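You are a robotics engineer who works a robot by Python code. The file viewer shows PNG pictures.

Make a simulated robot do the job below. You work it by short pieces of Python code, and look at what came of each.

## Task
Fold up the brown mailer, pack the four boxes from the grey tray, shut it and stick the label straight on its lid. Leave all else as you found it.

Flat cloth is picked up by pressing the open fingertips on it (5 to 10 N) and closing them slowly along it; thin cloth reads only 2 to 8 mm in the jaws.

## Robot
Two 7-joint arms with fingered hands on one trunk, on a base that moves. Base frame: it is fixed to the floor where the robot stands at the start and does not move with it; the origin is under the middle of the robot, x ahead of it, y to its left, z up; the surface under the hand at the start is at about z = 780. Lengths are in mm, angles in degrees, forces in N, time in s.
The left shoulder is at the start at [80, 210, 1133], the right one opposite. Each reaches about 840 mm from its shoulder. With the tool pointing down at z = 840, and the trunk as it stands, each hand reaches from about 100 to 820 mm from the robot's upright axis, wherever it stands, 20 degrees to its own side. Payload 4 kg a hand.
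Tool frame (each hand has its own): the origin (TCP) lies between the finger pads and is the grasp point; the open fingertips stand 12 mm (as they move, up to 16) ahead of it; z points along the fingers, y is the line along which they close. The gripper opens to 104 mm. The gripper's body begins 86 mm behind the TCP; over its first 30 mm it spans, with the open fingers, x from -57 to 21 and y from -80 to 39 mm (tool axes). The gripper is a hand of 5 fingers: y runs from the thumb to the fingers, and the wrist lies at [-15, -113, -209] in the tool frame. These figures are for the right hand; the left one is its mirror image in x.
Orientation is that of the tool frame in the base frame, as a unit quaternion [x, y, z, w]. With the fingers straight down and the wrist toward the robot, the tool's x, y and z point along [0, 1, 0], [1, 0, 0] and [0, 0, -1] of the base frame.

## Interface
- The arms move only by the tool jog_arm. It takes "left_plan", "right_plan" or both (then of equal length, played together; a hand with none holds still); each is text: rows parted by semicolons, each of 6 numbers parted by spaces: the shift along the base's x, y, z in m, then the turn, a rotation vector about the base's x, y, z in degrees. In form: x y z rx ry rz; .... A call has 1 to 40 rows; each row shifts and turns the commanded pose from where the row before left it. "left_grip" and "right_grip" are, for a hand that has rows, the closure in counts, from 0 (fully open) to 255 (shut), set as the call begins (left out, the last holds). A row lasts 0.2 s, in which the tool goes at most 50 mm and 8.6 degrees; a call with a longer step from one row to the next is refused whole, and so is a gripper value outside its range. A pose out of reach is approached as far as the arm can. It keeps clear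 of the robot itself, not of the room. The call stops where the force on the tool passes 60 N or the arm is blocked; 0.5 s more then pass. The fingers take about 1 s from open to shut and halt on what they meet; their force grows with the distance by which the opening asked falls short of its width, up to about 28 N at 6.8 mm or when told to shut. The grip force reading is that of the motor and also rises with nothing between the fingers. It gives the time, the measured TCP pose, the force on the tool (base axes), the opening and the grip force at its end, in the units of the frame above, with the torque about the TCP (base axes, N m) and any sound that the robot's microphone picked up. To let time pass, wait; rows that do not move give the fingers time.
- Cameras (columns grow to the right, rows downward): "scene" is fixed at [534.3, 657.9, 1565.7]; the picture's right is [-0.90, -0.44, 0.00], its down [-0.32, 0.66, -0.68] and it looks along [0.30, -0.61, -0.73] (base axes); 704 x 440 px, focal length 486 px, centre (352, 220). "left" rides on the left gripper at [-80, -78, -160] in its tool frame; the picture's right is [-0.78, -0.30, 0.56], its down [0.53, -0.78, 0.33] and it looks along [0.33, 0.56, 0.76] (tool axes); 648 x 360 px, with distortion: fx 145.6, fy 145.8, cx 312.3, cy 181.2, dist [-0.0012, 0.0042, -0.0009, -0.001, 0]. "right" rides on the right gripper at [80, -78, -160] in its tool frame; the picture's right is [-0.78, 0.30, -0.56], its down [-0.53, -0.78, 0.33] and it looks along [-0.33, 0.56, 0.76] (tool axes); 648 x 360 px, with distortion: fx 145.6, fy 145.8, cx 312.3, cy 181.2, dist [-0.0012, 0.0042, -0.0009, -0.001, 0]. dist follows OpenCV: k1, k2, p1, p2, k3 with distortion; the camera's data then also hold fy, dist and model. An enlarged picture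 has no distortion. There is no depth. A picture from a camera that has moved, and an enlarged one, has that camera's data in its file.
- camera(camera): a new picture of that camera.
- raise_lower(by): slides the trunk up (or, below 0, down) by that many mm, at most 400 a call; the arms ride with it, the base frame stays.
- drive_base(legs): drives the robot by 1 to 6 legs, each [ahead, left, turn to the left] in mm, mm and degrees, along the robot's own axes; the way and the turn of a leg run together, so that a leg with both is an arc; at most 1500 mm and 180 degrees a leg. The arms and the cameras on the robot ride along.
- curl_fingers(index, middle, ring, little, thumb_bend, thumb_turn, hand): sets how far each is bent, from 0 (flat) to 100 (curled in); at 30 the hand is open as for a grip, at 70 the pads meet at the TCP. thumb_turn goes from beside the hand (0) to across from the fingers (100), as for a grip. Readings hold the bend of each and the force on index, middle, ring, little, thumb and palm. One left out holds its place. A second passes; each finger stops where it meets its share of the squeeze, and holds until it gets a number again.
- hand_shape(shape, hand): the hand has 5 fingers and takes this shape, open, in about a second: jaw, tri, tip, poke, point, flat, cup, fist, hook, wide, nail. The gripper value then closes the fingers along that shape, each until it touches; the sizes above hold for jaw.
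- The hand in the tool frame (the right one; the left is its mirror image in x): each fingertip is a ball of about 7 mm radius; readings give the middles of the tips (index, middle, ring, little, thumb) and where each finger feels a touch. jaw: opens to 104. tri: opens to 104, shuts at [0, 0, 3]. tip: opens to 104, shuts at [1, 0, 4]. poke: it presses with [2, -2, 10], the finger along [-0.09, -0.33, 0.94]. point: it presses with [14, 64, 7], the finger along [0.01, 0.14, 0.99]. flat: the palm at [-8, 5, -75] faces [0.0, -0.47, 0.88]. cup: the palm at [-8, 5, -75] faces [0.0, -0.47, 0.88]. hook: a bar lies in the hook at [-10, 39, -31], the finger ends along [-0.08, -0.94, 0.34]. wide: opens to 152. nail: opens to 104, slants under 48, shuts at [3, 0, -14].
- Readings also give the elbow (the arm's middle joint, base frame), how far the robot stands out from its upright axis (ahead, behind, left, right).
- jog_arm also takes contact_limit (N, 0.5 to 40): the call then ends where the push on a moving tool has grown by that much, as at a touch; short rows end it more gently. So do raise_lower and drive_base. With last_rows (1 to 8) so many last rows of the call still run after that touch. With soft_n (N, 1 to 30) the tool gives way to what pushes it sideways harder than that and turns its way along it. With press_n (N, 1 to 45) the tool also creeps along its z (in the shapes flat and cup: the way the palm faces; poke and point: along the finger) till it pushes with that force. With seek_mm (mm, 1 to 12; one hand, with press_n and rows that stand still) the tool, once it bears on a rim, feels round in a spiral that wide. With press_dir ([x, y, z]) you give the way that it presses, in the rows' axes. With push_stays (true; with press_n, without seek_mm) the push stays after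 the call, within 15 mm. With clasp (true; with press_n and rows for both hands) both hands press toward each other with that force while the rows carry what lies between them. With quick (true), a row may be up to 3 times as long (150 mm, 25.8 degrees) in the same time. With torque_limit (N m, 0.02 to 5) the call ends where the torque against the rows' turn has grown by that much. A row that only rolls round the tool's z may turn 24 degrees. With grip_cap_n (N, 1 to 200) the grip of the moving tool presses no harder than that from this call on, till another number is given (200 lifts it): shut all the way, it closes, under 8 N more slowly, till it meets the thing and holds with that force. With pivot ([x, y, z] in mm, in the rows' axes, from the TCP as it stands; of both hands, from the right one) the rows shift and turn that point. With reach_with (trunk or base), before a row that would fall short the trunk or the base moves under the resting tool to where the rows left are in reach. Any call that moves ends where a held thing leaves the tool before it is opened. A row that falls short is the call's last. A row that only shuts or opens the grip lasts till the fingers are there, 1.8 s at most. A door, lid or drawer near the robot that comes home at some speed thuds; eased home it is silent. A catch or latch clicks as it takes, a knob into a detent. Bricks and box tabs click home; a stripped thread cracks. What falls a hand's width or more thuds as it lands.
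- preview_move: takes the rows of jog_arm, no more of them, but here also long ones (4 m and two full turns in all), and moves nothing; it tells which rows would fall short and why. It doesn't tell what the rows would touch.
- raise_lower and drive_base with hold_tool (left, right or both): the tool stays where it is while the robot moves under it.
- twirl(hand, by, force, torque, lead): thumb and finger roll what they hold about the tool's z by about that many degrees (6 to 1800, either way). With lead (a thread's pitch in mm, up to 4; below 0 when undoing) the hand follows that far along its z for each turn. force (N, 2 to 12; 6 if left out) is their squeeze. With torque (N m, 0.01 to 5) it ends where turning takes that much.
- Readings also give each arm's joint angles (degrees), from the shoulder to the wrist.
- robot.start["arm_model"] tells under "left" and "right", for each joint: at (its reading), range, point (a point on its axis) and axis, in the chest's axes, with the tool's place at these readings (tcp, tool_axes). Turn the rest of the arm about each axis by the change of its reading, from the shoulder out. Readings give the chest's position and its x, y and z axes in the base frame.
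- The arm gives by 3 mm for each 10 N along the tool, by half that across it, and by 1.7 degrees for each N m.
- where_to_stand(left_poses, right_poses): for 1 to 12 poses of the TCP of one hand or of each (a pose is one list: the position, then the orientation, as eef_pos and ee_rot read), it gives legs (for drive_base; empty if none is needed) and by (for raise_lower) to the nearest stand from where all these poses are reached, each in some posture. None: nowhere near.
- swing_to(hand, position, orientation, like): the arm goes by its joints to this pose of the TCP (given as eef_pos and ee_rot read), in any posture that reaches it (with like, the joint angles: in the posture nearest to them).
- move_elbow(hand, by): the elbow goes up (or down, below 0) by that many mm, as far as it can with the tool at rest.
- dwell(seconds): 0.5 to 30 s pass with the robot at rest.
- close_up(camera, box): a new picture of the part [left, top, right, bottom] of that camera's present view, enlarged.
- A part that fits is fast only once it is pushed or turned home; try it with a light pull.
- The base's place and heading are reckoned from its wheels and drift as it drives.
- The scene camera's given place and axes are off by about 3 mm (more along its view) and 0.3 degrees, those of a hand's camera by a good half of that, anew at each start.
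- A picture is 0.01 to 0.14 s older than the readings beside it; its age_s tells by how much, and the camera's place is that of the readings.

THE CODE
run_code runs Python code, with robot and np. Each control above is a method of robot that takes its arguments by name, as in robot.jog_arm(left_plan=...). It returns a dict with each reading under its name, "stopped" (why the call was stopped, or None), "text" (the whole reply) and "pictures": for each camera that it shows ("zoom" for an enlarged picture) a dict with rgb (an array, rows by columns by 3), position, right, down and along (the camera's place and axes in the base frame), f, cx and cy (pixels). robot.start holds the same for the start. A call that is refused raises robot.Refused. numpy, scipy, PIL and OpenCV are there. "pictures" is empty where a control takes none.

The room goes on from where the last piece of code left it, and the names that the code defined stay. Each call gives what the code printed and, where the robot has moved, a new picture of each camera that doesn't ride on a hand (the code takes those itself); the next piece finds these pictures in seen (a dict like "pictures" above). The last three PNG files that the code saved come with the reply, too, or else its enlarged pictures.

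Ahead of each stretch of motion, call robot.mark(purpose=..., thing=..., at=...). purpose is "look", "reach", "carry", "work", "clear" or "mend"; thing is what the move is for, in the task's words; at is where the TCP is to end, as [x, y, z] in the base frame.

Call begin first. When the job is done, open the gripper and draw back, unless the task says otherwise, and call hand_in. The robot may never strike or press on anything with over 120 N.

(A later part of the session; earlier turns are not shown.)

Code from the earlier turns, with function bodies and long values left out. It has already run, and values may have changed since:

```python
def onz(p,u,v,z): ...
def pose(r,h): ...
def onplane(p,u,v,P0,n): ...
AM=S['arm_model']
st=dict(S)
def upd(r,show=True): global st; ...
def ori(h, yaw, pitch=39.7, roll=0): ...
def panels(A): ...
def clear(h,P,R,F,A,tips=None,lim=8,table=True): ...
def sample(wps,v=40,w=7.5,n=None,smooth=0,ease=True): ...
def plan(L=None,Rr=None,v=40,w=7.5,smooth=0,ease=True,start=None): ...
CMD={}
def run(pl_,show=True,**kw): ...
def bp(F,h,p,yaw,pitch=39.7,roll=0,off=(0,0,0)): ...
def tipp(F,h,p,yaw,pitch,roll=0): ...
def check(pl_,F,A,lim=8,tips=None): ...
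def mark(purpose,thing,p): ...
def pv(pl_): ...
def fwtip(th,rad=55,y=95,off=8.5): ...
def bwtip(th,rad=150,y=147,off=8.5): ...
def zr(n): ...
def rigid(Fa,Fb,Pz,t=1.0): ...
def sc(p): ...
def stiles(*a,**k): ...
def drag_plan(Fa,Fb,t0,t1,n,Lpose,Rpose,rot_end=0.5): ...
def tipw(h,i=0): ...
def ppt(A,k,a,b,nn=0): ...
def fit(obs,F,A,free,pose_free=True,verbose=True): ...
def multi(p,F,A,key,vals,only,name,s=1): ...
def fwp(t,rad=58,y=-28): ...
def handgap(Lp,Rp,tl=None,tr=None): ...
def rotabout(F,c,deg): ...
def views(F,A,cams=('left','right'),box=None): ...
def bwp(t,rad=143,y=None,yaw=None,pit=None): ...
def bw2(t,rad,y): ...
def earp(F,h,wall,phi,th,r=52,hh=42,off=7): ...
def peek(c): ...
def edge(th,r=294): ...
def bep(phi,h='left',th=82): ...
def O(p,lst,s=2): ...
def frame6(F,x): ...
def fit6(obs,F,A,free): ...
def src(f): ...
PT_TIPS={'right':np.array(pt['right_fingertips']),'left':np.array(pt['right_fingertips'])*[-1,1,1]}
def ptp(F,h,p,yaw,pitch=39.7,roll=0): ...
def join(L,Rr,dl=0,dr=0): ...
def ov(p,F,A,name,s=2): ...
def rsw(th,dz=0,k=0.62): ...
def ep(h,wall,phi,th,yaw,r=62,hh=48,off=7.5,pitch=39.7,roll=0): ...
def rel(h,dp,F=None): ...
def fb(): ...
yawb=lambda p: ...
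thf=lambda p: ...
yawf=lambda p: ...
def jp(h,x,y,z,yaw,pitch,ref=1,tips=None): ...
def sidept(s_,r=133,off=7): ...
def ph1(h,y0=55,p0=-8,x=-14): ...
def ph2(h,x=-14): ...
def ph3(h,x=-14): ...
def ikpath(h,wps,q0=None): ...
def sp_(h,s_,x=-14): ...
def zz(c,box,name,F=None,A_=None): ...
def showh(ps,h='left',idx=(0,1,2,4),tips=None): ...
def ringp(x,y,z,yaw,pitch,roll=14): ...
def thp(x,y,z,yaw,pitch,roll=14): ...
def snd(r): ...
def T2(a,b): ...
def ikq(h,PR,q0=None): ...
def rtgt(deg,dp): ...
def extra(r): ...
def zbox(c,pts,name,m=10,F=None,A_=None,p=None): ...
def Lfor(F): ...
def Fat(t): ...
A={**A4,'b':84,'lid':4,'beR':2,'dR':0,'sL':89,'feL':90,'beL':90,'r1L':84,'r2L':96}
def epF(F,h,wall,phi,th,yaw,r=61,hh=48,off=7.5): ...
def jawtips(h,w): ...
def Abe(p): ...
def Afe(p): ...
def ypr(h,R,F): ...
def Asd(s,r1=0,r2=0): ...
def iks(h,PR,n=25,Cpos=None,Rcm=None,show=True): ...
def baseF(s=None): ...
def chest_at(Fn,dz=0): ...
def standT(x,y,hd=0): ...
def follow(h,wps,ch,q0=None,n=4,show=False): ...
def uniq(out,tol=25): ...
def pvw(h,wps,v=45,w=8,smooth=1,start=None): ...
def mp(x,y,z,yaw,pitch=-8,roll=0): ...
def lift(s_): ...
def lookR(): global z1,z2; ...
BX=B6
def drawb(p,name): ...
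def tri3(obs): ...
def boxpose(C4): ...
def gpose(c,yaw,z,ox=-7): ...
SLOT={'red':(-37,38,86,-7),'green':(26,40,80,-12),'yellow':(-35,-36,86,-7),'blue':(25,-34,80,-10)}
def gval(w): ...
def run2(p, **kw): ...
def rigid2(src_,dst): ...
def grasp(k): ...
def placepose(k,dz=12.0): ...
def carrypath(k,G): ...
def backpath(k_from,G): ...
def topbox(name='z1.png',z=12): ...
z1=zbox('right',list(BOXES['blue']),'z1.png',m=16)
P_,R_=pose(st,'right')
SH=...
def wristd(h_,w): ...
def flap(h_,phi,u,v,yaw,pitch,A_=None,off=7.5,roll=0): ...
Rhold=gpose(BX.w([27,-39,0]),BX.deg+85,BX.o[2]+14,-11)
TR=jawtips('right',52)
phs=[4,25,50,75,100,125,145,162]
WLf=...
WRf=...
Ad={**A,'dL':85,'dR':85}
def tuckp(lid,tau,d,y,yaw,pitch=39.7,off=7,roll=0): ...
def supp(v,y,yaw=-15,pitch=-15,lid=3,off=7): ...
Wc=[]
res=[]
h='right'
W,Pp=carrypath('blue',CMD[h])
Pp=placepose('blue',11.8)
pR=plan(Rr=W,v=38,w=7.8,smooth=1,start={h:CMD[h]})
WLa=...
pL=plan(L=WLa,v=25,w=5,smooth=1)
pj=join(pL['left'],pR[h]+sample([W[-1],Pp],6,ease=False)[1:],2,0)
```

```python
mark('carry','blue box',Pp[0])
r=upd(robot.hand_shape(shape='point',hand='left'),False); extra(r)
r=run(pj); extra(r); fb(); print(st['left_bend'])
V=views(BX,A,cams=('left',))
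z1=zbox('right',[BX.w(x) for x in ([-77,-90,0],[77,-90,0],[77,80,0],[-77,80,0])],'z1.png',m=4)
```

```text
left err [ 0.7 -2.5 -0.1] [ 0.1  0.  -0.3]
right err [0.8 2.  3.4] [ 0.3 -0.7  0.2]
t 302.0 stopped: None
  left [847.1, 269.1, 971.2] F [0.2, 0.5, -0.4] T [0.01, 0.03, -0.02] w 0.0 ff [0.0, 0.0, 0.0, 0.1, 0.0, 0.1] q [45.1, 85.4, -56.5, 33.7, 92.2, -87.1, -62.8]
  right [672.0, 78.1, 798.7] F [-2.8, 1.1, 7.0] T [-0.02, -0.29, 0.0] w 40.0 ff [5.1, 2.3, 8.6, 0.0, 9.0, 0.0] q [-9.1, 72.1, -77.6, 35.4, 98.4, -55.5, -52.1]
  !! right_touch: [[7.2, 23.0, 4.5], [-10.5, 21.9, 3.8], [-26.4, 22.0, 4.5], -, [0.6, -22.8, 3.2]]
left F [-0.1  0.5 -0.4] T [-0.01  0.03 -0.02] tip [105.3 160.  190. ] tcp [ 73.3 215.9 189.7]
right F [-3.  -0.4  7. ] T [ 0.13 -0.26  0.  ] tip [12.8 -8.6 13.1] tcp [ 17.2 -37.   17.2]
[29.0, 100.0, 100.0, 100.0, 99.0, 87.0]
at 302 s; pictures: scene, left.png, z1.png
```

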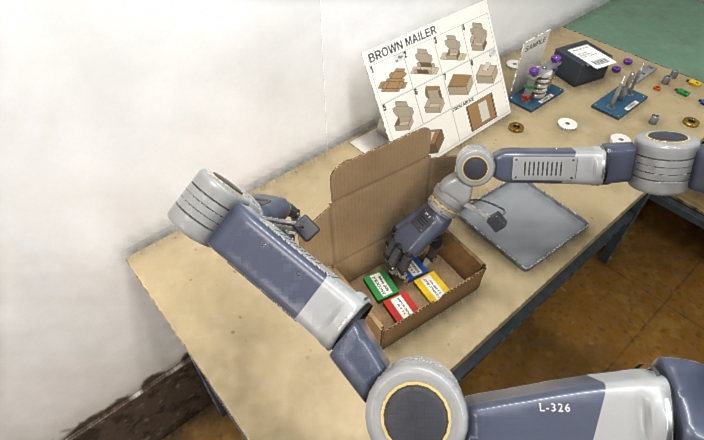

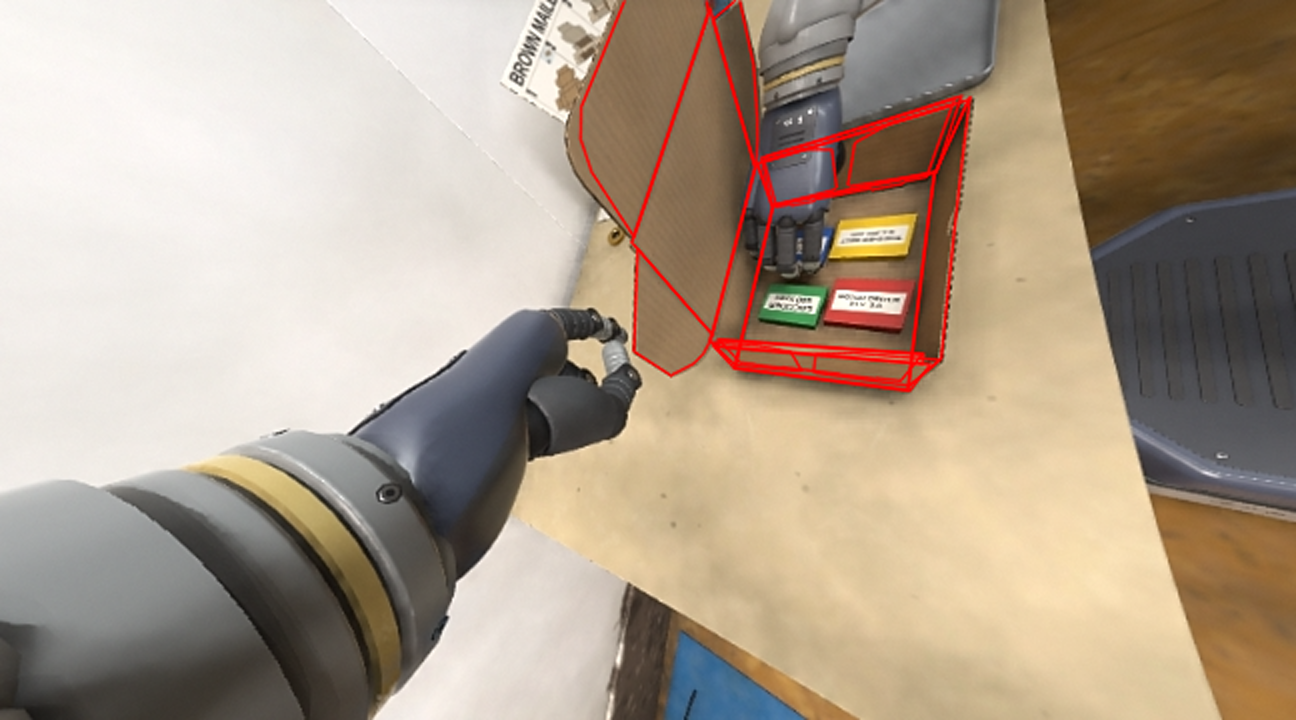

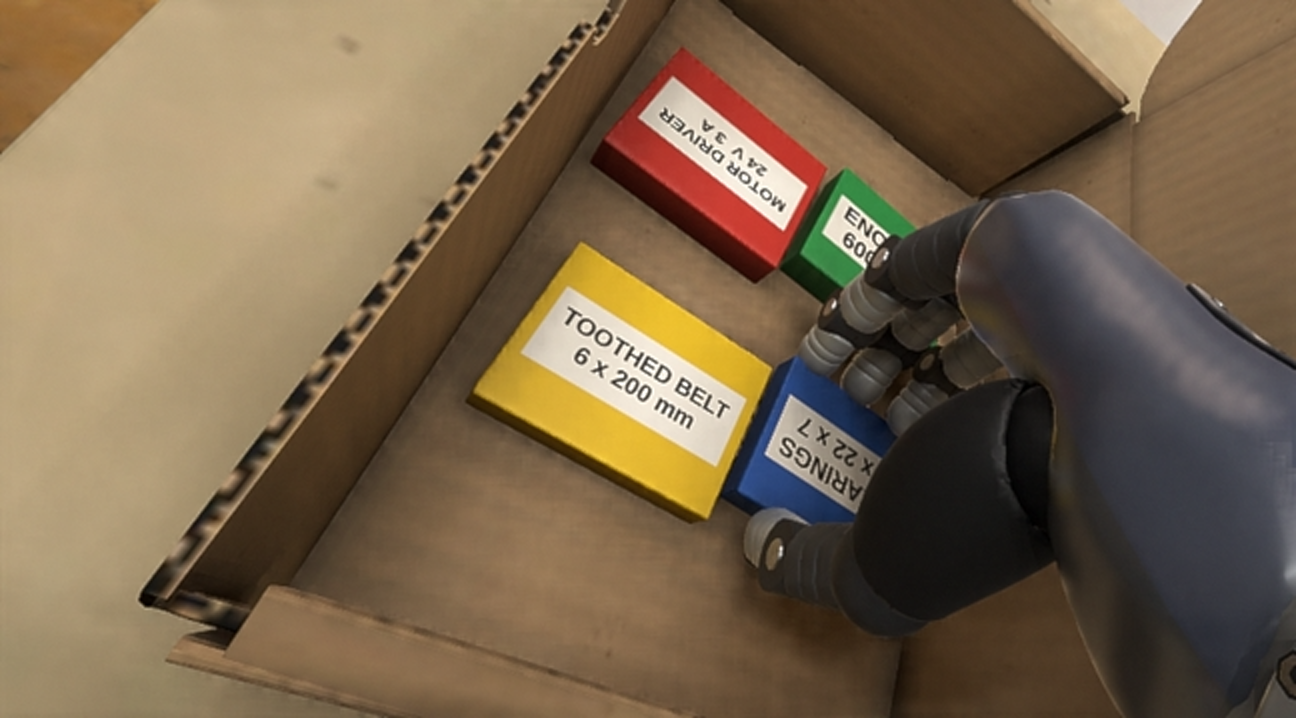

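```python
mark('clear','blue box',pose(st,h)[0])
r=upd(robot.jog_arm(right_plan=zr(1),right_grip=gval(52),grip_cap_n=200),False); extra(r); fb()
P_,R_=CMD[h]
mark('work','brown mailer: left dust flap',WLf[-1][0])
r=run({h:[(P_,R_),(P_+[0,0,-5],R_),(P_+[0,0,-10.5],R_)]},False); extra(r); fb(); print(st['right_finger forces'])
if not r['stopped'] and st['right_contact_force'][2]>10:
    p=plan(L=WLf[:5],v=14,w=5,start={'left':CMD['left']})
    r=run(p); extra(r); fb()
V=views(BX,{**A,'dL':100})
```

```text
left F [-0.4 -0.6  0.5] T [ 0.01 -0.02 -0.01] tip [105.3 159.8 191.1] tcp [ 73.3 215.8 190.8]
right F [-0.2 -0.9 -0.8] T [-0.02  0.03  0.01] tip [14.  -3.6 14.7] tcp [ 17.8 -37.6  18.6]
left F [ 0.4  0.1 -0.3] T [-0.02  0.01 -0.04] tip [104.8 159.7 190.8] tcp [ 72.8 215.6 190.5]
right F [-0.1 -0.4 19.2] T [-0.18  0.08 -0.01] tip [12.3 -5.1  8.9] tcp [ 16.5 -38.5  12.6]
[6.6, 1.1, 0.1, 0.0, 11.7, 0.0]
left err [-1.2 -3.1  0.8] [-0.4 -0.   0.5]
t 308.0 stopped: None
  left [754.9, 253.2, 922.7] F [1.3, 1.9, -0.4] T [-0.03, 0.03, 0.05] w 0.0 ff [1.9, 0.0, 0.0, 0.0, 0.0, 0.0] q [65.0, 61.4, -55.4, 73.3, 91.1, -77.9, -52.0]
  right [670.8, 76.9, 794.4] F [0.8, -0.3, 19.8] T [-0.18, 0.17, 0.05] w 52.6 ff [1.1, 6.1, 0.0, 0.0, 11.8, 0.0] q [-9.7, 71.7, -77.0, 34.2, 97.9, -55.8, -52.7]
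  !! left_touch: [[-19.6, 68.2, 5.5], -, -, -, -]
  !! right_touch: [[11.1, 35.8, 12.4], [-8.8, 33.3, 12.3], -, -, [3.7, -38.8, 12.4]]
left F [ 0.2  2.3 -0.4] T [-0.04  0.01  0.05] tip [ 33.  103.2 157.2] tcp [  1.4 156.  141.2]
right F [ 0.8  0.1 19.8] T [-0.24  0.06  0.05] tip [12.  -5.3  8.9] tcp [ 16.8 -38.7  12.9]
at 308 s; pictures: scene, left.png, right.png
```

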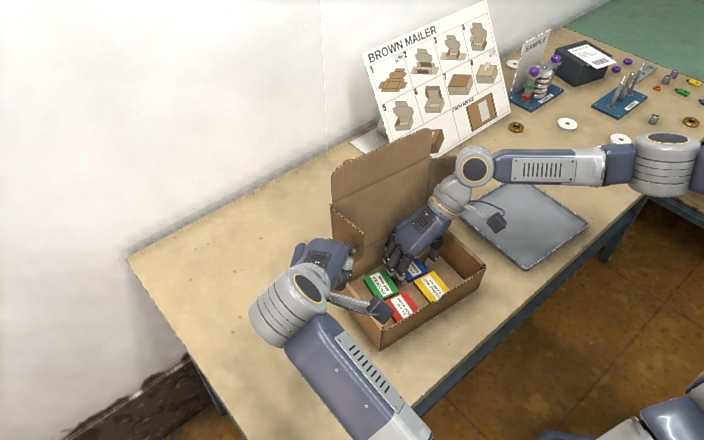

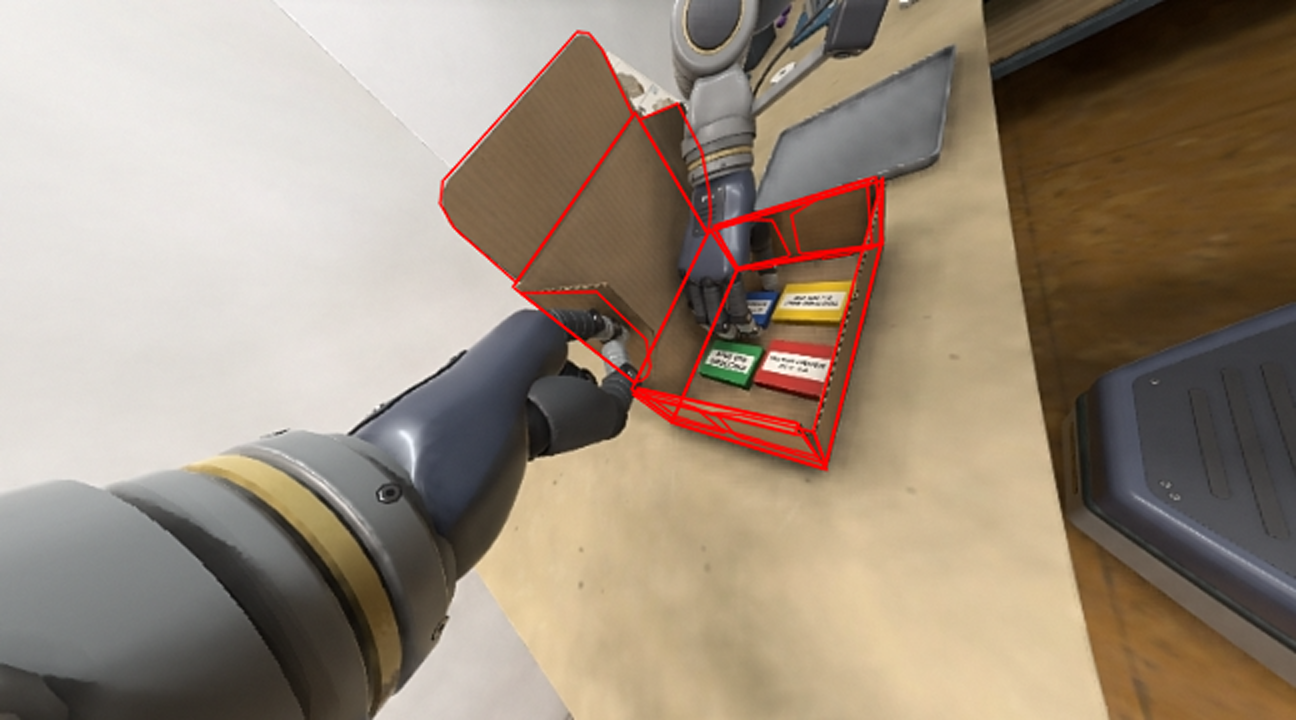

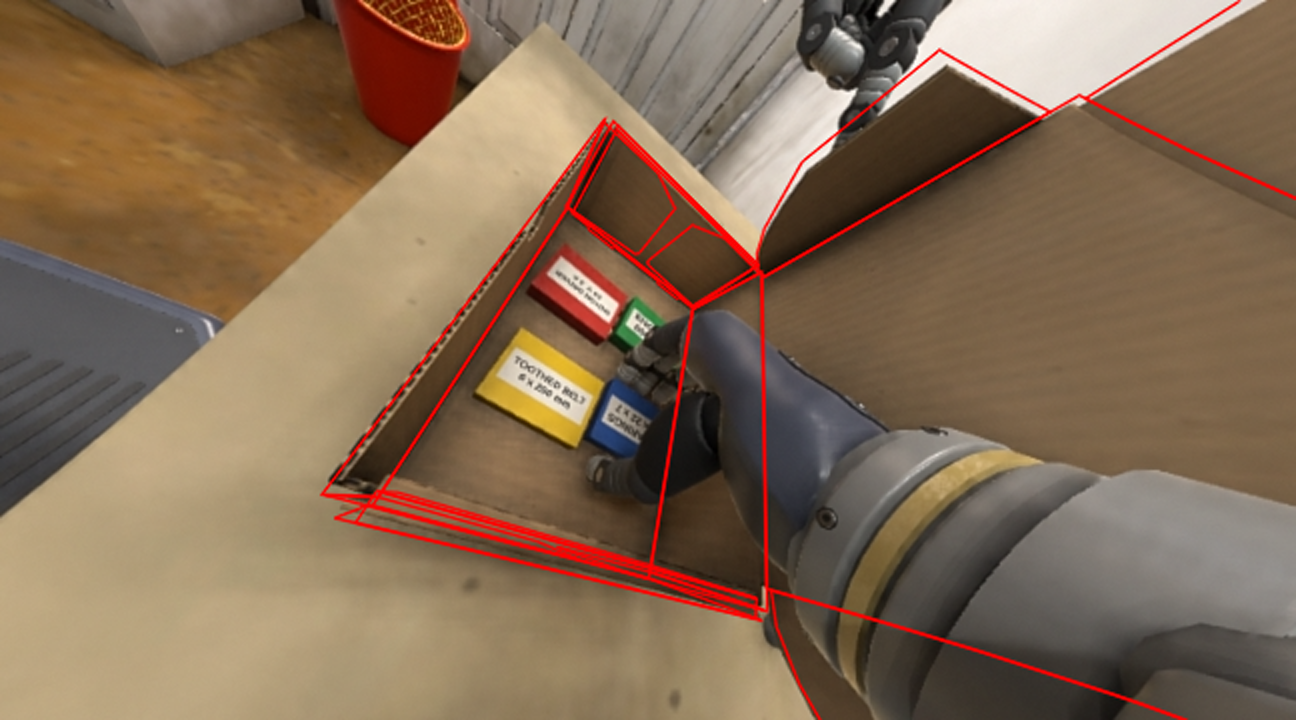

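```python
p=plan(L=WLf[5:],v=14,w=5,start={'left':CMD['left']})
r=run(p); extra(r); fb()
V=views(BX,{**A,'dL':162})
```

```text
left err [-0.7 -1.9 -0.9] [-0.  -0.   0.1]
t 311.0 stopped: None
  left [741.1, 195.4, 894.9] F [-0.1, 0.3, 0.7] T [-0.06, -0.04, -0.05] w 96.1 ff [1.2, 0.1, 0.0, 0.0, 0.1, 0.0] q [69.7, 44.3, -60.7, 91.7, 72.0, -57.0, -33.2]
  right [670.6, 77.5, 794.9] F [1.4, -2.6, 18.7] T [-0.17, 0.21, 0.01] w 51.1 ff [4.7, 1.8, 0.0, 0.0, 12.2, 0.0] q [-9.7, 71.8, -76.9, 34.1, 98.0, -55.9, -52.7]
  !! left_touch: [[-10.2, 67.4, 6.2], -, -, -, -]
  !! right_touch: [[9.9, 35.1, 12.2], [-7.2, 32.0, 11.6], -, -, [3.7, -37.5, 11.8]]
left F [-0.2  0.2  0.7] T [-0.03 -0.06 -0.05] tip [ 60.9  61.1 139.2] tcp [ 18.4  99.1 113.4]
right F [ 2.5 -1.6 18.7] T [-0.25  0.1   0.01] tip [13.  -4.4  8.7] tcp [ 16.3 -38.3  13.4]
at 311 s; pictures: scene, left.png, right.png
```

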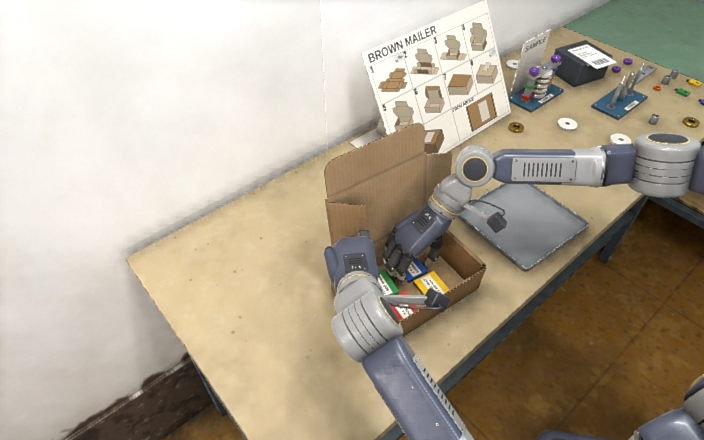

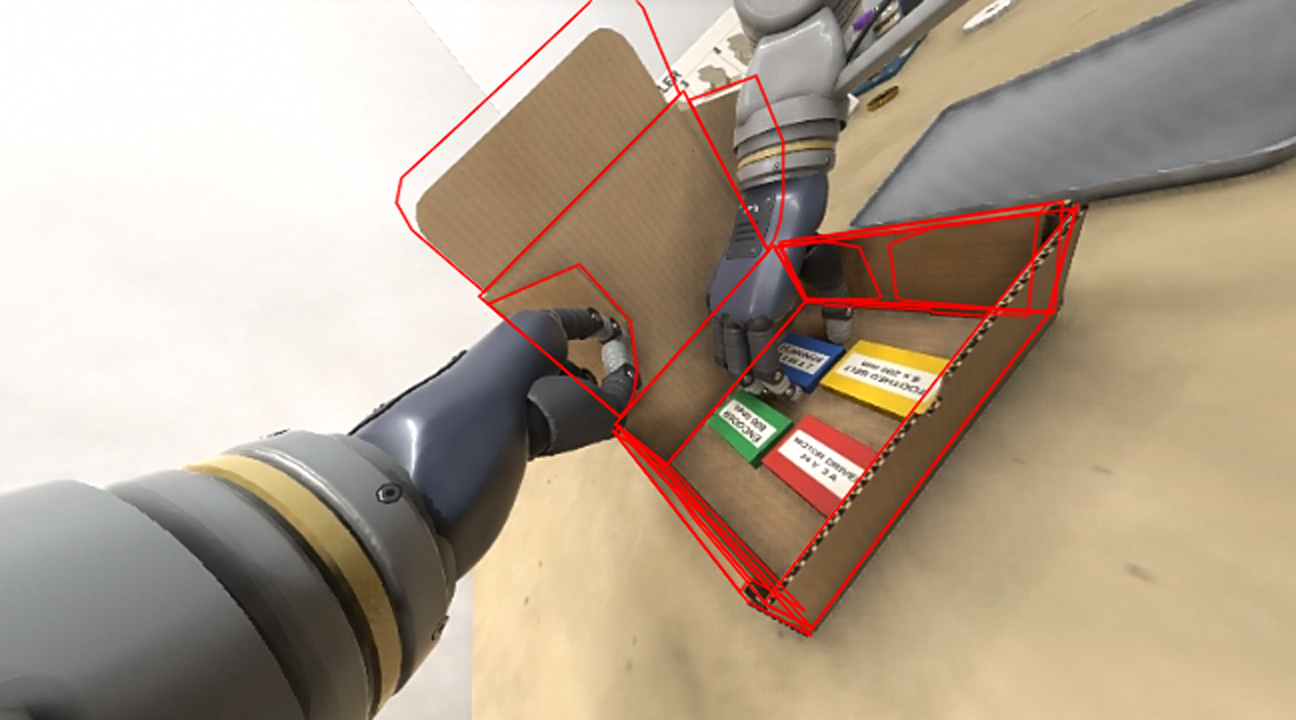

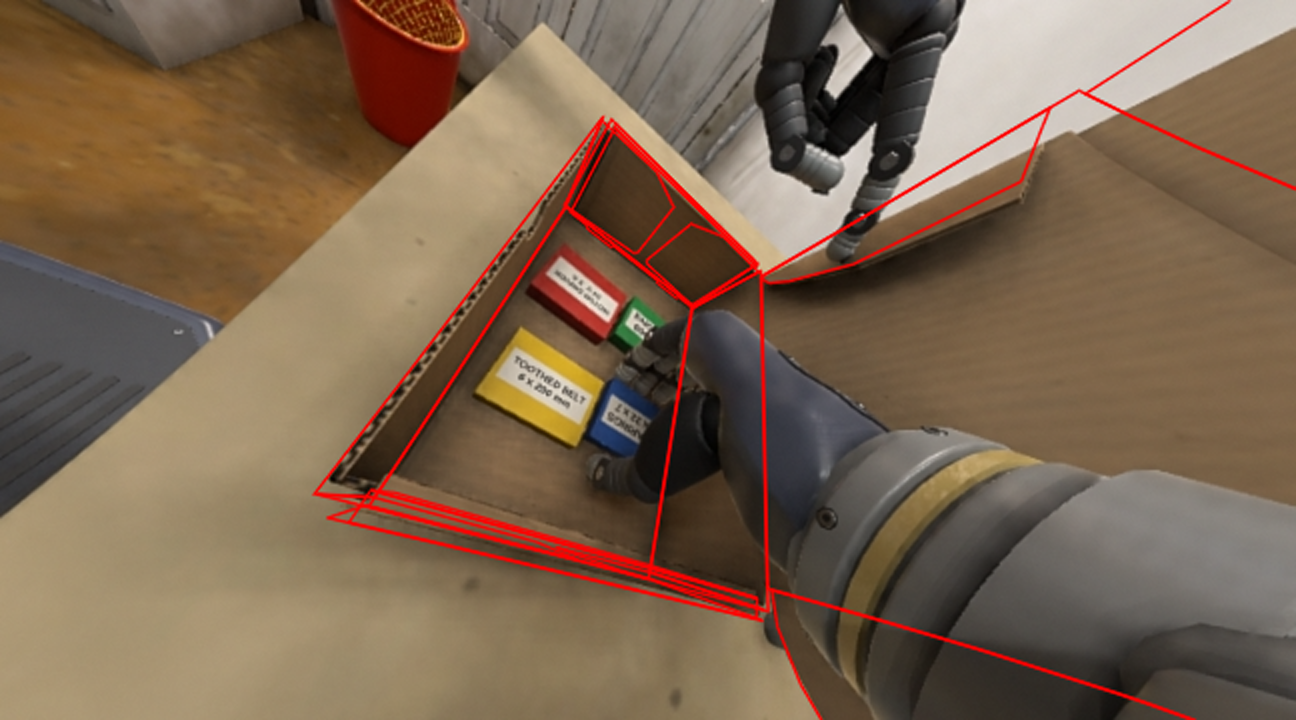

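```python
pr=V['right']; pl=V['left']
o=O(pr,[(1073,131,'lid',150,107.5),(1021,200,'dL',65.5,120),(858,268,'dL',65.5,65)])+O(pl,[(484,294,'lid',150,107.5),(679,108,'lid',150,-107.5),(578,267,'dL',65.5,120),(600,29,'tuck',66,-93),(417,207,'tuck',66,93)])
_,A7=fit(o,BX,{**A,'dL':152,'lid':-4},['lid','dL','tuck'],pose_free=False)
```

```text
shift [0. 0. 0.] {'lid': np.float64(-3.6), 'dL': np.float64(159.5), 'tuck': np.float64(0.3)} res mm [ 3.6 -3.2  5.5 -1.2  2.2 -0.8 -1.4  2.2 -5.4 -2.5 -3.5 -1.8  1.6  0.8
 -2.1  1.1]
at 311 s; pictures: none, as the robot has not moved
```

```python
A.update(lid=1.,tuck=1.,dL=83.,dR=0.)
Lpress=ptp(BX,'left',[8,0,9],-25,42)
print(clear('left',*Lpress,BX,A,PT_TIPS['left'],lim=15,table=False)); ikpath('left',[Lpress])
WL1=[ptp(BX,'left',[69,61,141],-28,15),ptp(BX,'left',[50,58,141],-28,16),ptp(BX,'left',[12,50,132],-27,24),ptp(BX,'left',[-2,32,112],-26,34)]
P_,R_=CMD['right']
WR1=[(P_+[0,0,55]+BX.wv([-4,0,0]),R_),(BX.w([0,-55,104]),R_),(BX.w([-5,-150,116]),ori('right',BX.deg+85,32)),(BX.w([10,-235,120]),ori('right',BX.deg+84,20))]
pL=plan(L=WL1,v=14,w=4,smooth=0,start={'left':CMD['left']}); pR=plan(Rr=WR1,v=36,smooth=1,start={'right':CMD['right']})
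pj=join(pL['left'],pR['right'],0,2); print(len(pL['left']),len(pR['right']))
print([handgap(a,b,PT_TIPS['left'],TR)[0] for a,b in zip(pj['left'],pj['right'])])
check({'right':pj['right'][3:]},BX,A,lim=6,tips=TR); check({'left':pj['left'][5:]},BX,A,lim=6,tips=PT_TIPS['left'])
WRf=[flap('right',p_,50,np.interp(p_,[4,162],[60,62]),np.interp(p_,[0,70,162],[84,68,28]),np.interp(p_,[0,162],[8,15]),A_={**A,'lid':np.interp(p_,[0,25,75,125,165],[1,5,4,0,-5])}) for p_ in [0,25,50,75,100,125,145,165]]
WR2=[ptp(BX,'right',[95,-200,138],84,9),ptp(BX,'right',[101,-178,137],84,8),ptp(BX,'right',[99,-160,136],84,8)]
for w in WR2+WRf[:2]: print(clear('right',*w,BX,A,PT_TIPS['right'],lim=8),wristd('right',w))
print([handgap(Lpress,b,PT_TIPS['left'],PT_TIPS['right'])[0] for b in WRf])
print(pv({'right':pR['right']+plan(Rr=WR2+WRf,v=25,w=7,start={'right':WR1[-1]})['right'][1:]}))
```

```text
{'base:i3': -0.0, 'f:t1': 9.1, 'f:t2': 12.9}
[ 62.  42. -73.  96.  46. -71.  -8.] 0.0 0.0 elbow T [-213. -147.  131.] wrist T [  43. -272.  226.]
10 10
[76, 77, 73, 58, 42, 35, 60, 92, 124, 160, 198, 217]
{} 573
{'dR:i3': 7.8} 578
{'dR:i3': 2.4, 'dR:i2': 1.4} 576
{'dR:i1': 4.8, 'dR:i3': -2.8, 'dR:i2': -4.0} 571
{} 519
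[188, 176, 160, 141, 122, 108, 89, 55]
every row is in reach
at 311 s; pictures: scene
```

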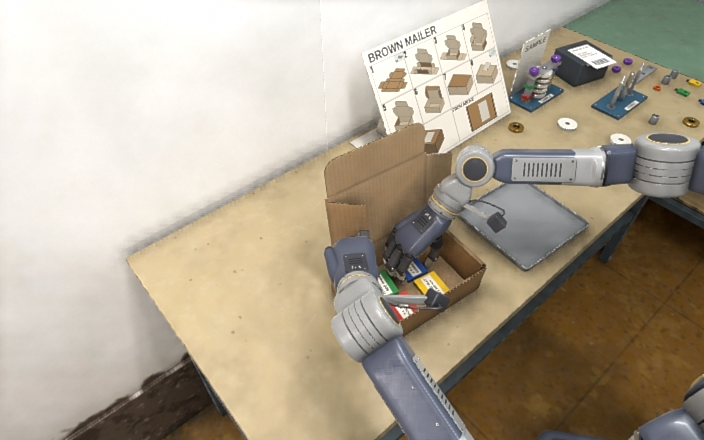

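```python
mark('reach','brown mailer: right dust flap',WRf[0][0])
r=run2(pj); fb()
for hh in pj: CMD[hh]=pj[hh][-1]
r=upd(robot.hand_shape(shape='point',hand='right'),False); extra(r)
V=views(BX,A)
```

```text
left F [ 0.1 -0.3 -0.5] T [-0.03 -0.01 -0.03] tip [ -1.9  31.1 111.4] tcp [-52.4  70.5 104.8]
right F [ 0.6 -0.5  0.3] T [0.   0.01 0.01] tip [   5.7 -203.6  126.4] tcp [   7.5 -236.4  118.2]
at 316 s; pictures: scene, left.png, right.png
```

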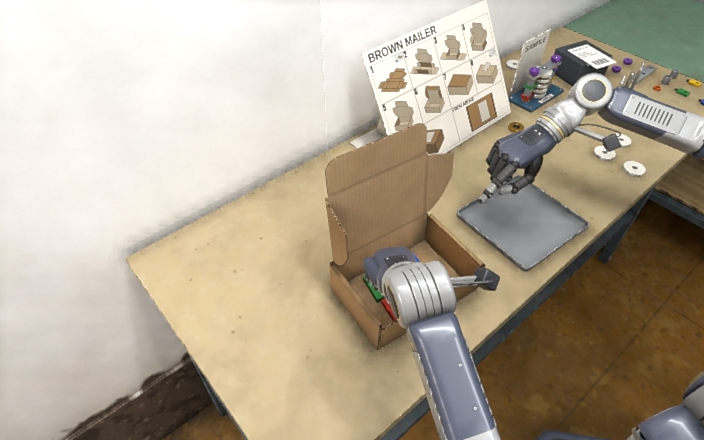

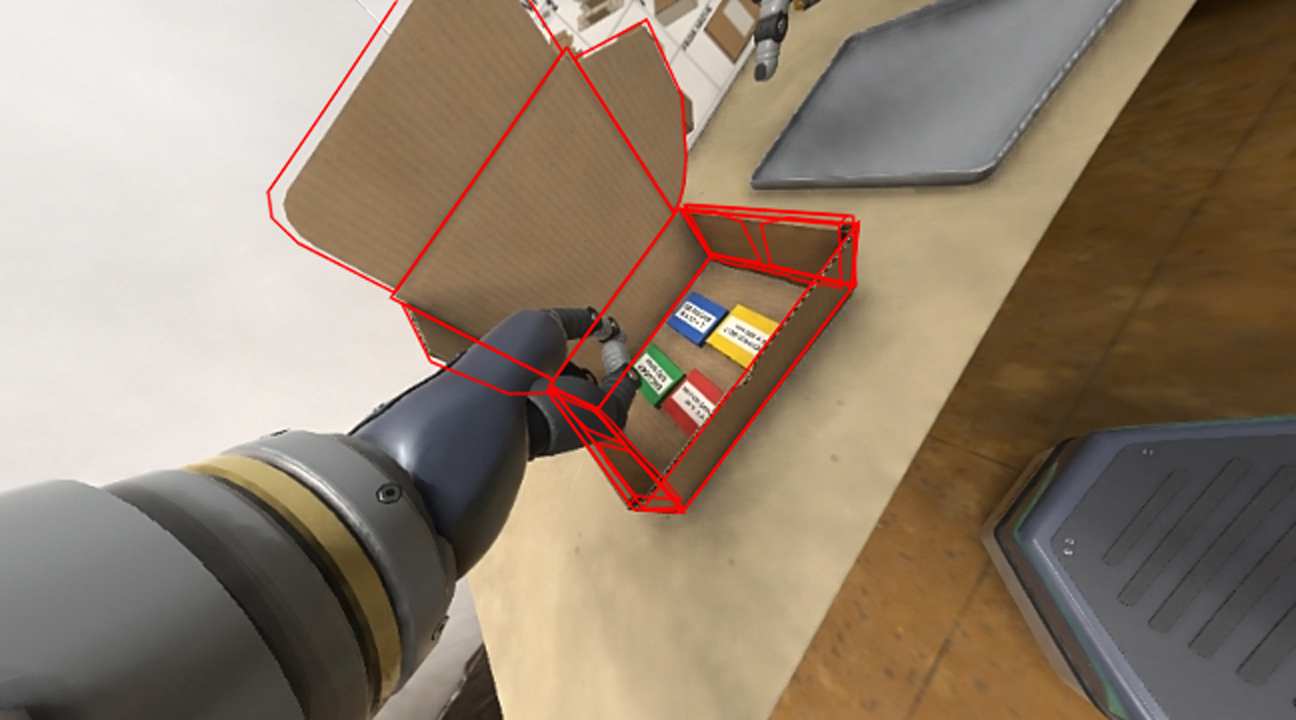

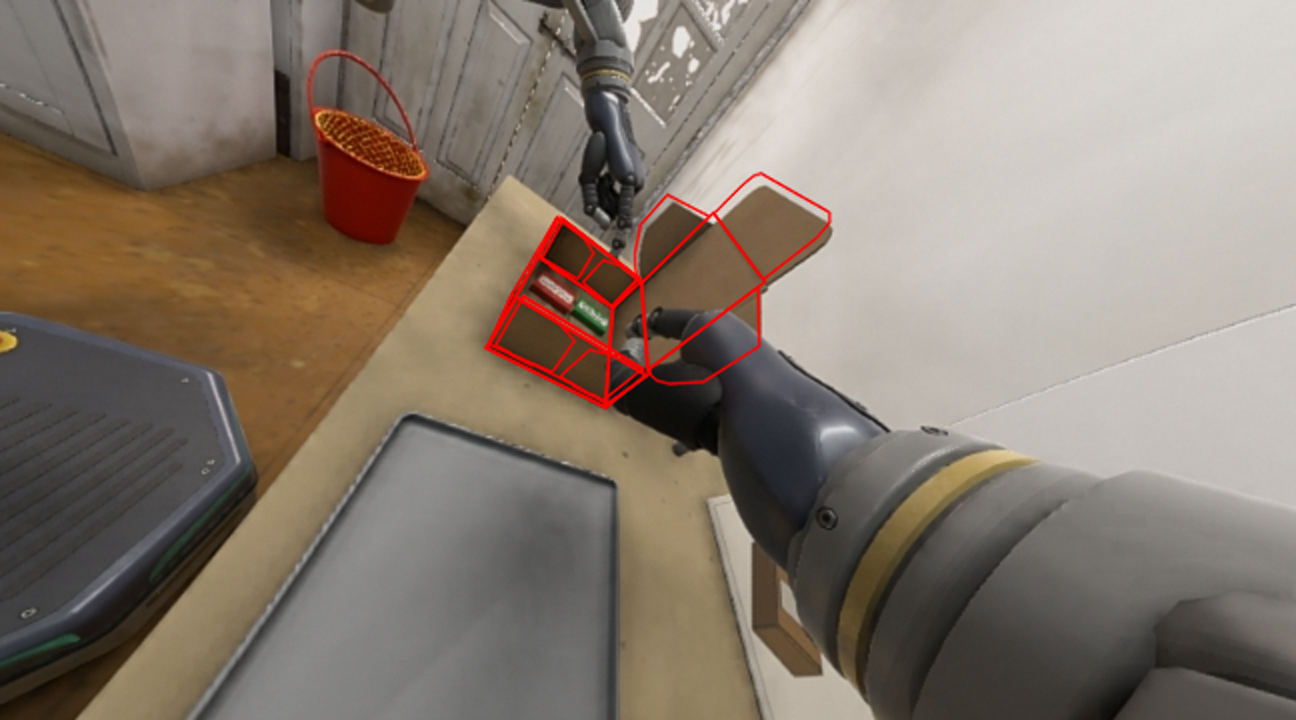

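```python
z1=zz('scene',[300,115,490,275],'z1.png')
z2=zbox('left',[BX.w(ppt(A,k,a,b)) for k,a,b in(('dR',65,120),('tuck',69,85),('dL',65,65),('dR',65,65),('lid',0,-107))],'z2.png',m=4)
```

```text
at 316 s; pictures: z1.png, z2.png
```

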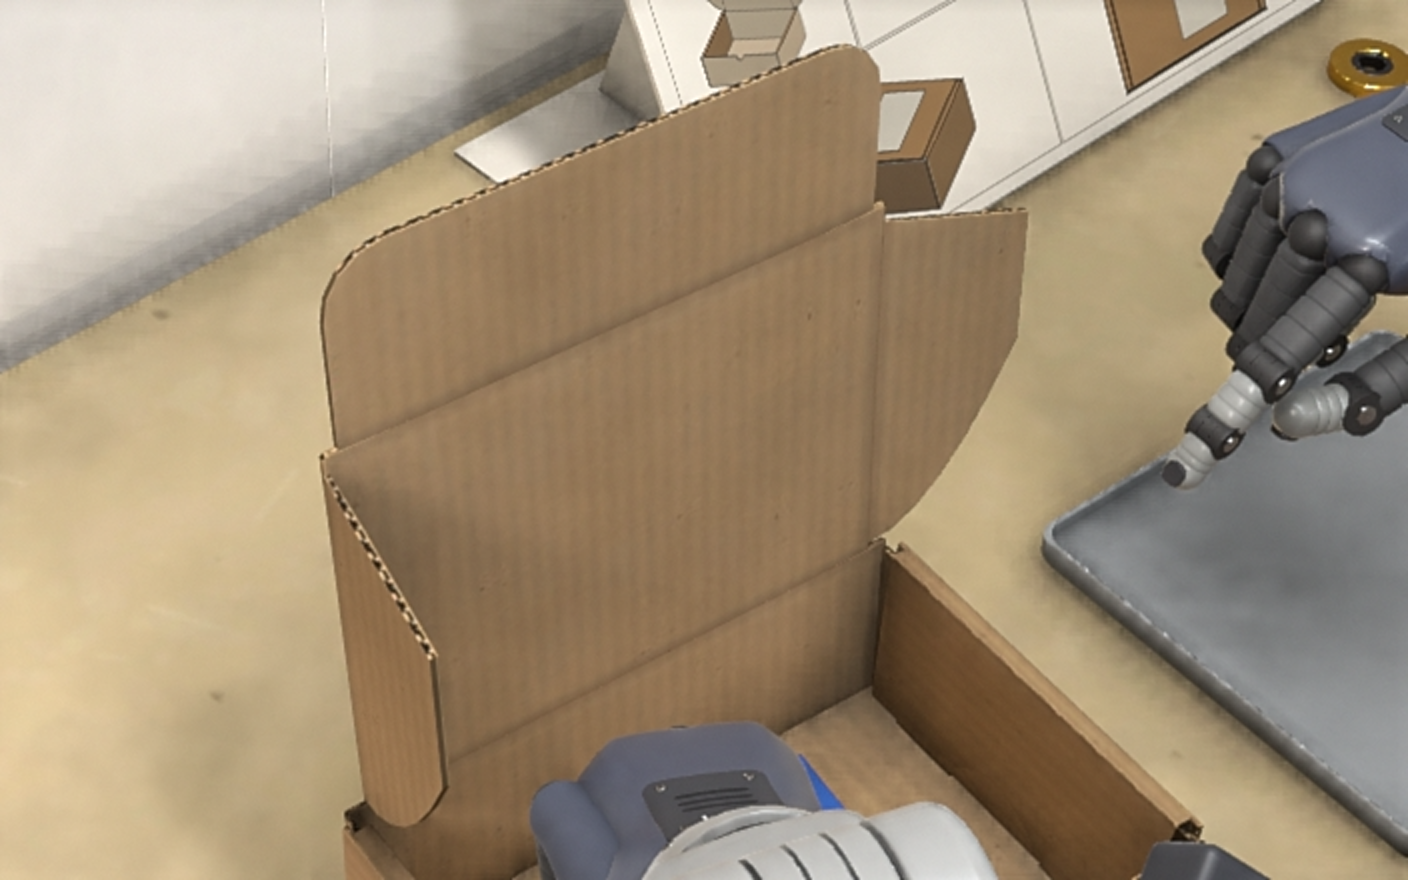

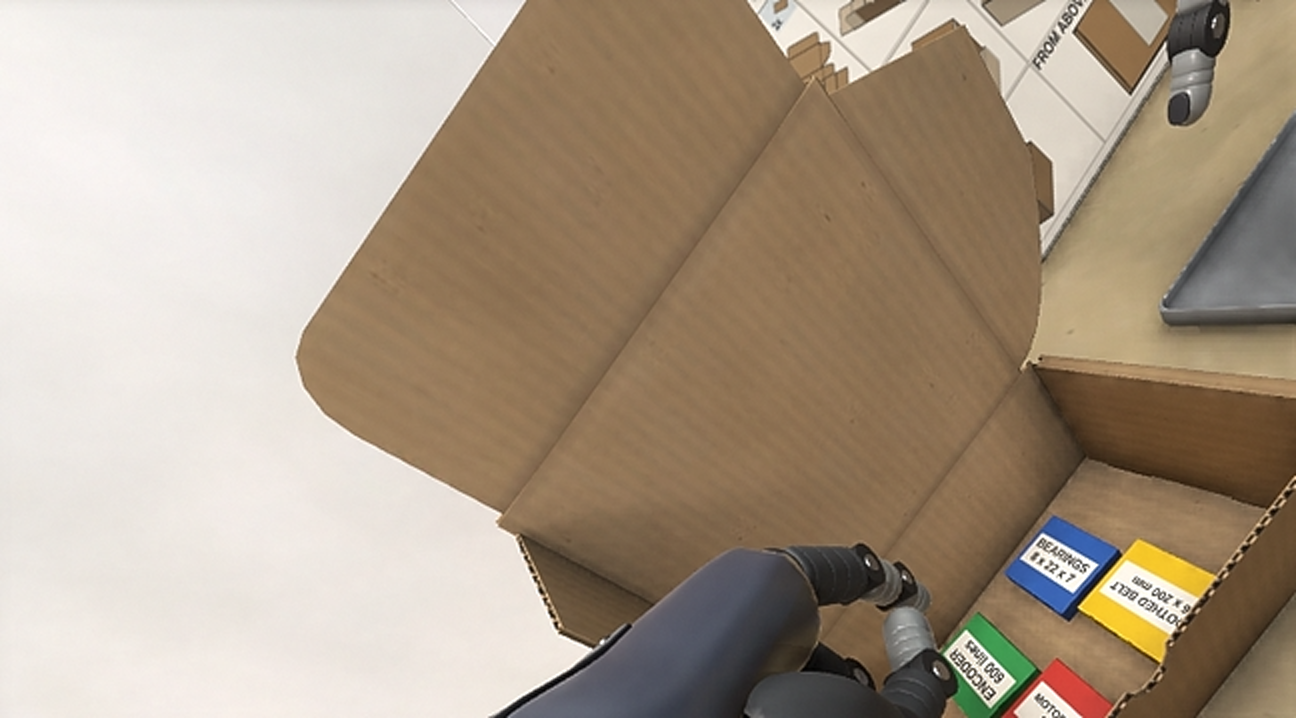

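```python
zs=sc(z1)
o=O(zs,[(322,457,'lid',150,107.5),(884,203,'lid',150,-107.5),(1027,210,'dR',65.5,120),(1017,336,'dR',65.5,65),(434,657,'dL',65.5,120),(445,790,'dL',65.5,65),(885,539,'b',75.3,-115.5),(1200,824,'sR',75.3,-78),(346,812,'sL',75.3,78)])
o+=O(z2,[(498,521,'lid',150,107.5),(814,76,'lid',150,-107.5),(966,28,'dR',65.5,120),(558,632,'dL',65.5,120),(1029,363,'b',75.3,-115.5),(1086,457,'base',76,-111)])
B7,A7=fit(o,BX,A,['b','lid','dL','dR'])
X,e=tri3([(zs,325,297),(z2,325,414)]); print('tuck side pt',BX.l(X).round(1),e)
for u,v in((560,162),(700,101)): 
    o_,uu,vv,nn,_=panels({**A7,'tuck':1})['tuck']; X=onplane(zs,u/2,v/2,B7.w(o_),B7.wv(nn)) if 'onplane' in globals() else None; print(((B7.l(X)-o_)@uu).round(1))
print(ppt(A7,'lid',150,0).round(1))
```

```text
shift [ 3.2  1.4 -1.6] {'b': np.float64(86.4), 'lid': np.float64(-2.9), 'dL': np.float64(85.3), 'dR': np.float64(-1.4)} res mm [-0.2  0.2 -0.2  0.6 -0.8 -0.3 -1.4  0.6 -0.9  0.7 -0.3  0.4 -0.5  0.5
 -0.9  0.7 -2.6  5.4 -1.6 -1.5  0.  -3.  -1.3 -4.3 -1.1 -2.7  0.8 -2.9
 -1.3 -1.1]
tuck side pt [110.2 100.2 279.2] [2.1, 2.1]
68.3
69.2
[ 98.5   0.  225.2]
at 316 s; pictures: none, as the robot has not moved
```

```python
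BX=B7; A.update(b=86.,lid=-2.6,dL=85.,dR=0.,tuck=1.)
phs=[0,25,50,75,100,125,145,166]
WRf=[flap('right',p_,50,np.interp(p_,[4,162],[60,62]),np.interp(p_,[0,70,162],[84,68,28]),np.interp(p_,[0,162],[8,15]),A_={**A,'lid':np.interp(p_,[0,25,75,125,166],[-2.6,1.5,1,-3,-9])}) for p_ in phs]
WR2=[ptp(BX,'right',[92,-202,138],84,10),ptp(BX,'right',[108,-182,137],84,8),ptp(BX,'right',[106,-160,136],84,8)]
Lpress=ptp(BX,'left',[6,-1,9],-25,42); Lp2=ptp(BX,'left',[6,-1,-4],-25,42)
pL=plan(L=[ptp(BX,'left',[4,8,55],-25,41),ptp(BX,'left',[6,-1,20],-25,42)],v=25,start={'left':CMD['left']})
pl_=pL['left']+[ptp(BX,'left',[6,-1,z],-25,42) for z in (12,6,1,-3)]
pR=plan(Rr=WR2,v=20,smooth=1,start={'right':CMD['right']}); check(pR,BX,A,lim=5,tips=PT_TIPS['right']); check({'left':pl_[:-3]},BX,A,lim=5,tips=PT_TIPS['left'])
mark('reach','brown mailer: right dust flap',WR2[-1][0])
r=run(join(pl_,pR['right'])); extra(r); fb()
if not r['stopped'] and st['left_contact_force'][2]>9:
    mark('work','brown mailer: right dust flap',WRf[-1][0])
    r=run(plan(Rr=WRf[:5],v=14,w=6,start={'right':CMD['right']})); extra(r); fb()
V=views(BX,{**A,'dR':100})
```

```text
right 8 {'dR:i2': 4.7}
left 6 {'base:i3': 3.0}
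left err [-1.2 -1.3  7.2] [-1.8 -0.9  0.3]
right err [-1.  -0.2 -0. ] [-0.2 -0.1  0.1]
t 318.5 stopped: None
  left [659.6, 173.0, 788.0] F [-2.2, 3.9, 13.9] T [-0.86, -0.29, -0.02] w 0.2 ff [13.0, 0.1, 0.0, 0.0, 0.0, 0.1] q [65.4, 43.6, -76.9, 95.7, 49.3, -66.9, -8.8]
  right [663.0, -124.1, 884.4] F [0.3, -1.0, -0.2] T [-0.01, -0.01, 0.03] w 96.2 ff [0.0, 0.1, 0.0, 0.0, 0.1, 0.1] q [14.4, 68.1, -55.2, 28.0, 119.0, -72.4, -88.3]
  !! left_touch: [[-15.9, 66.6, 5.0], -, -, -, -]
left F [-3.9  2.2 13.9] T [-0.58 -0.7  -0.02] tip [ 6.  -2.2  6.4] tcp [-45.2  36.2   6.5]
right F [ 0.8 -0.7 -0.2] T [-0.   -0.01  0.03] tip [ 104.4 -161.2  135.7] tcp [ 113.4 -215.   102.9]
right err [-4.2  0.8 -0.9] [ 0.3 -0.3 -0.2]
t 320.9 stopped: None
  left [659.5, 172.6, 788.0] F [-1.8, 3.5, 12.8] T [-0.79, -0.31, -0.01] w 0.2 ff [12.5, 0.0, 0.0, 0.0, 0.1, 0.1] q [65.3, 43.6, -76.9, 95.6, 49.2, -66.9, -8.8]
  right [605.2, -25.2, 893.1] F [-1.6, -2.4, -0.2] T [0.02, 0.01, -0.08] w 0.0 ff [2.5, 0.0, 0.0, 0.0, 0.0, 0.0] q [36.4, 59.4, -83.5, 91.5, 60.3, -31.5, -1.0]
  !! left_touch: [[-15.6, 67.6, 5.0], -, -, -, -]
  !! right_touch: [[21.5, 67.9, 5.1], -, -, -, -]
left F [-3.4  2.  12.8] T [-0.51 -0.68 -0.01] tip [ 6.2 -2.6  6.3] tcp [-45.1  35.8   6.5]
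right F [-0.1 -2.9 -0.2] T [ 0.01  0.02 -0.08] tip [  31.  -106.7  141.8] tcp [  12.4 -161.1  111.6]
at 321 s; pictures: scene, left.png, right.png
```

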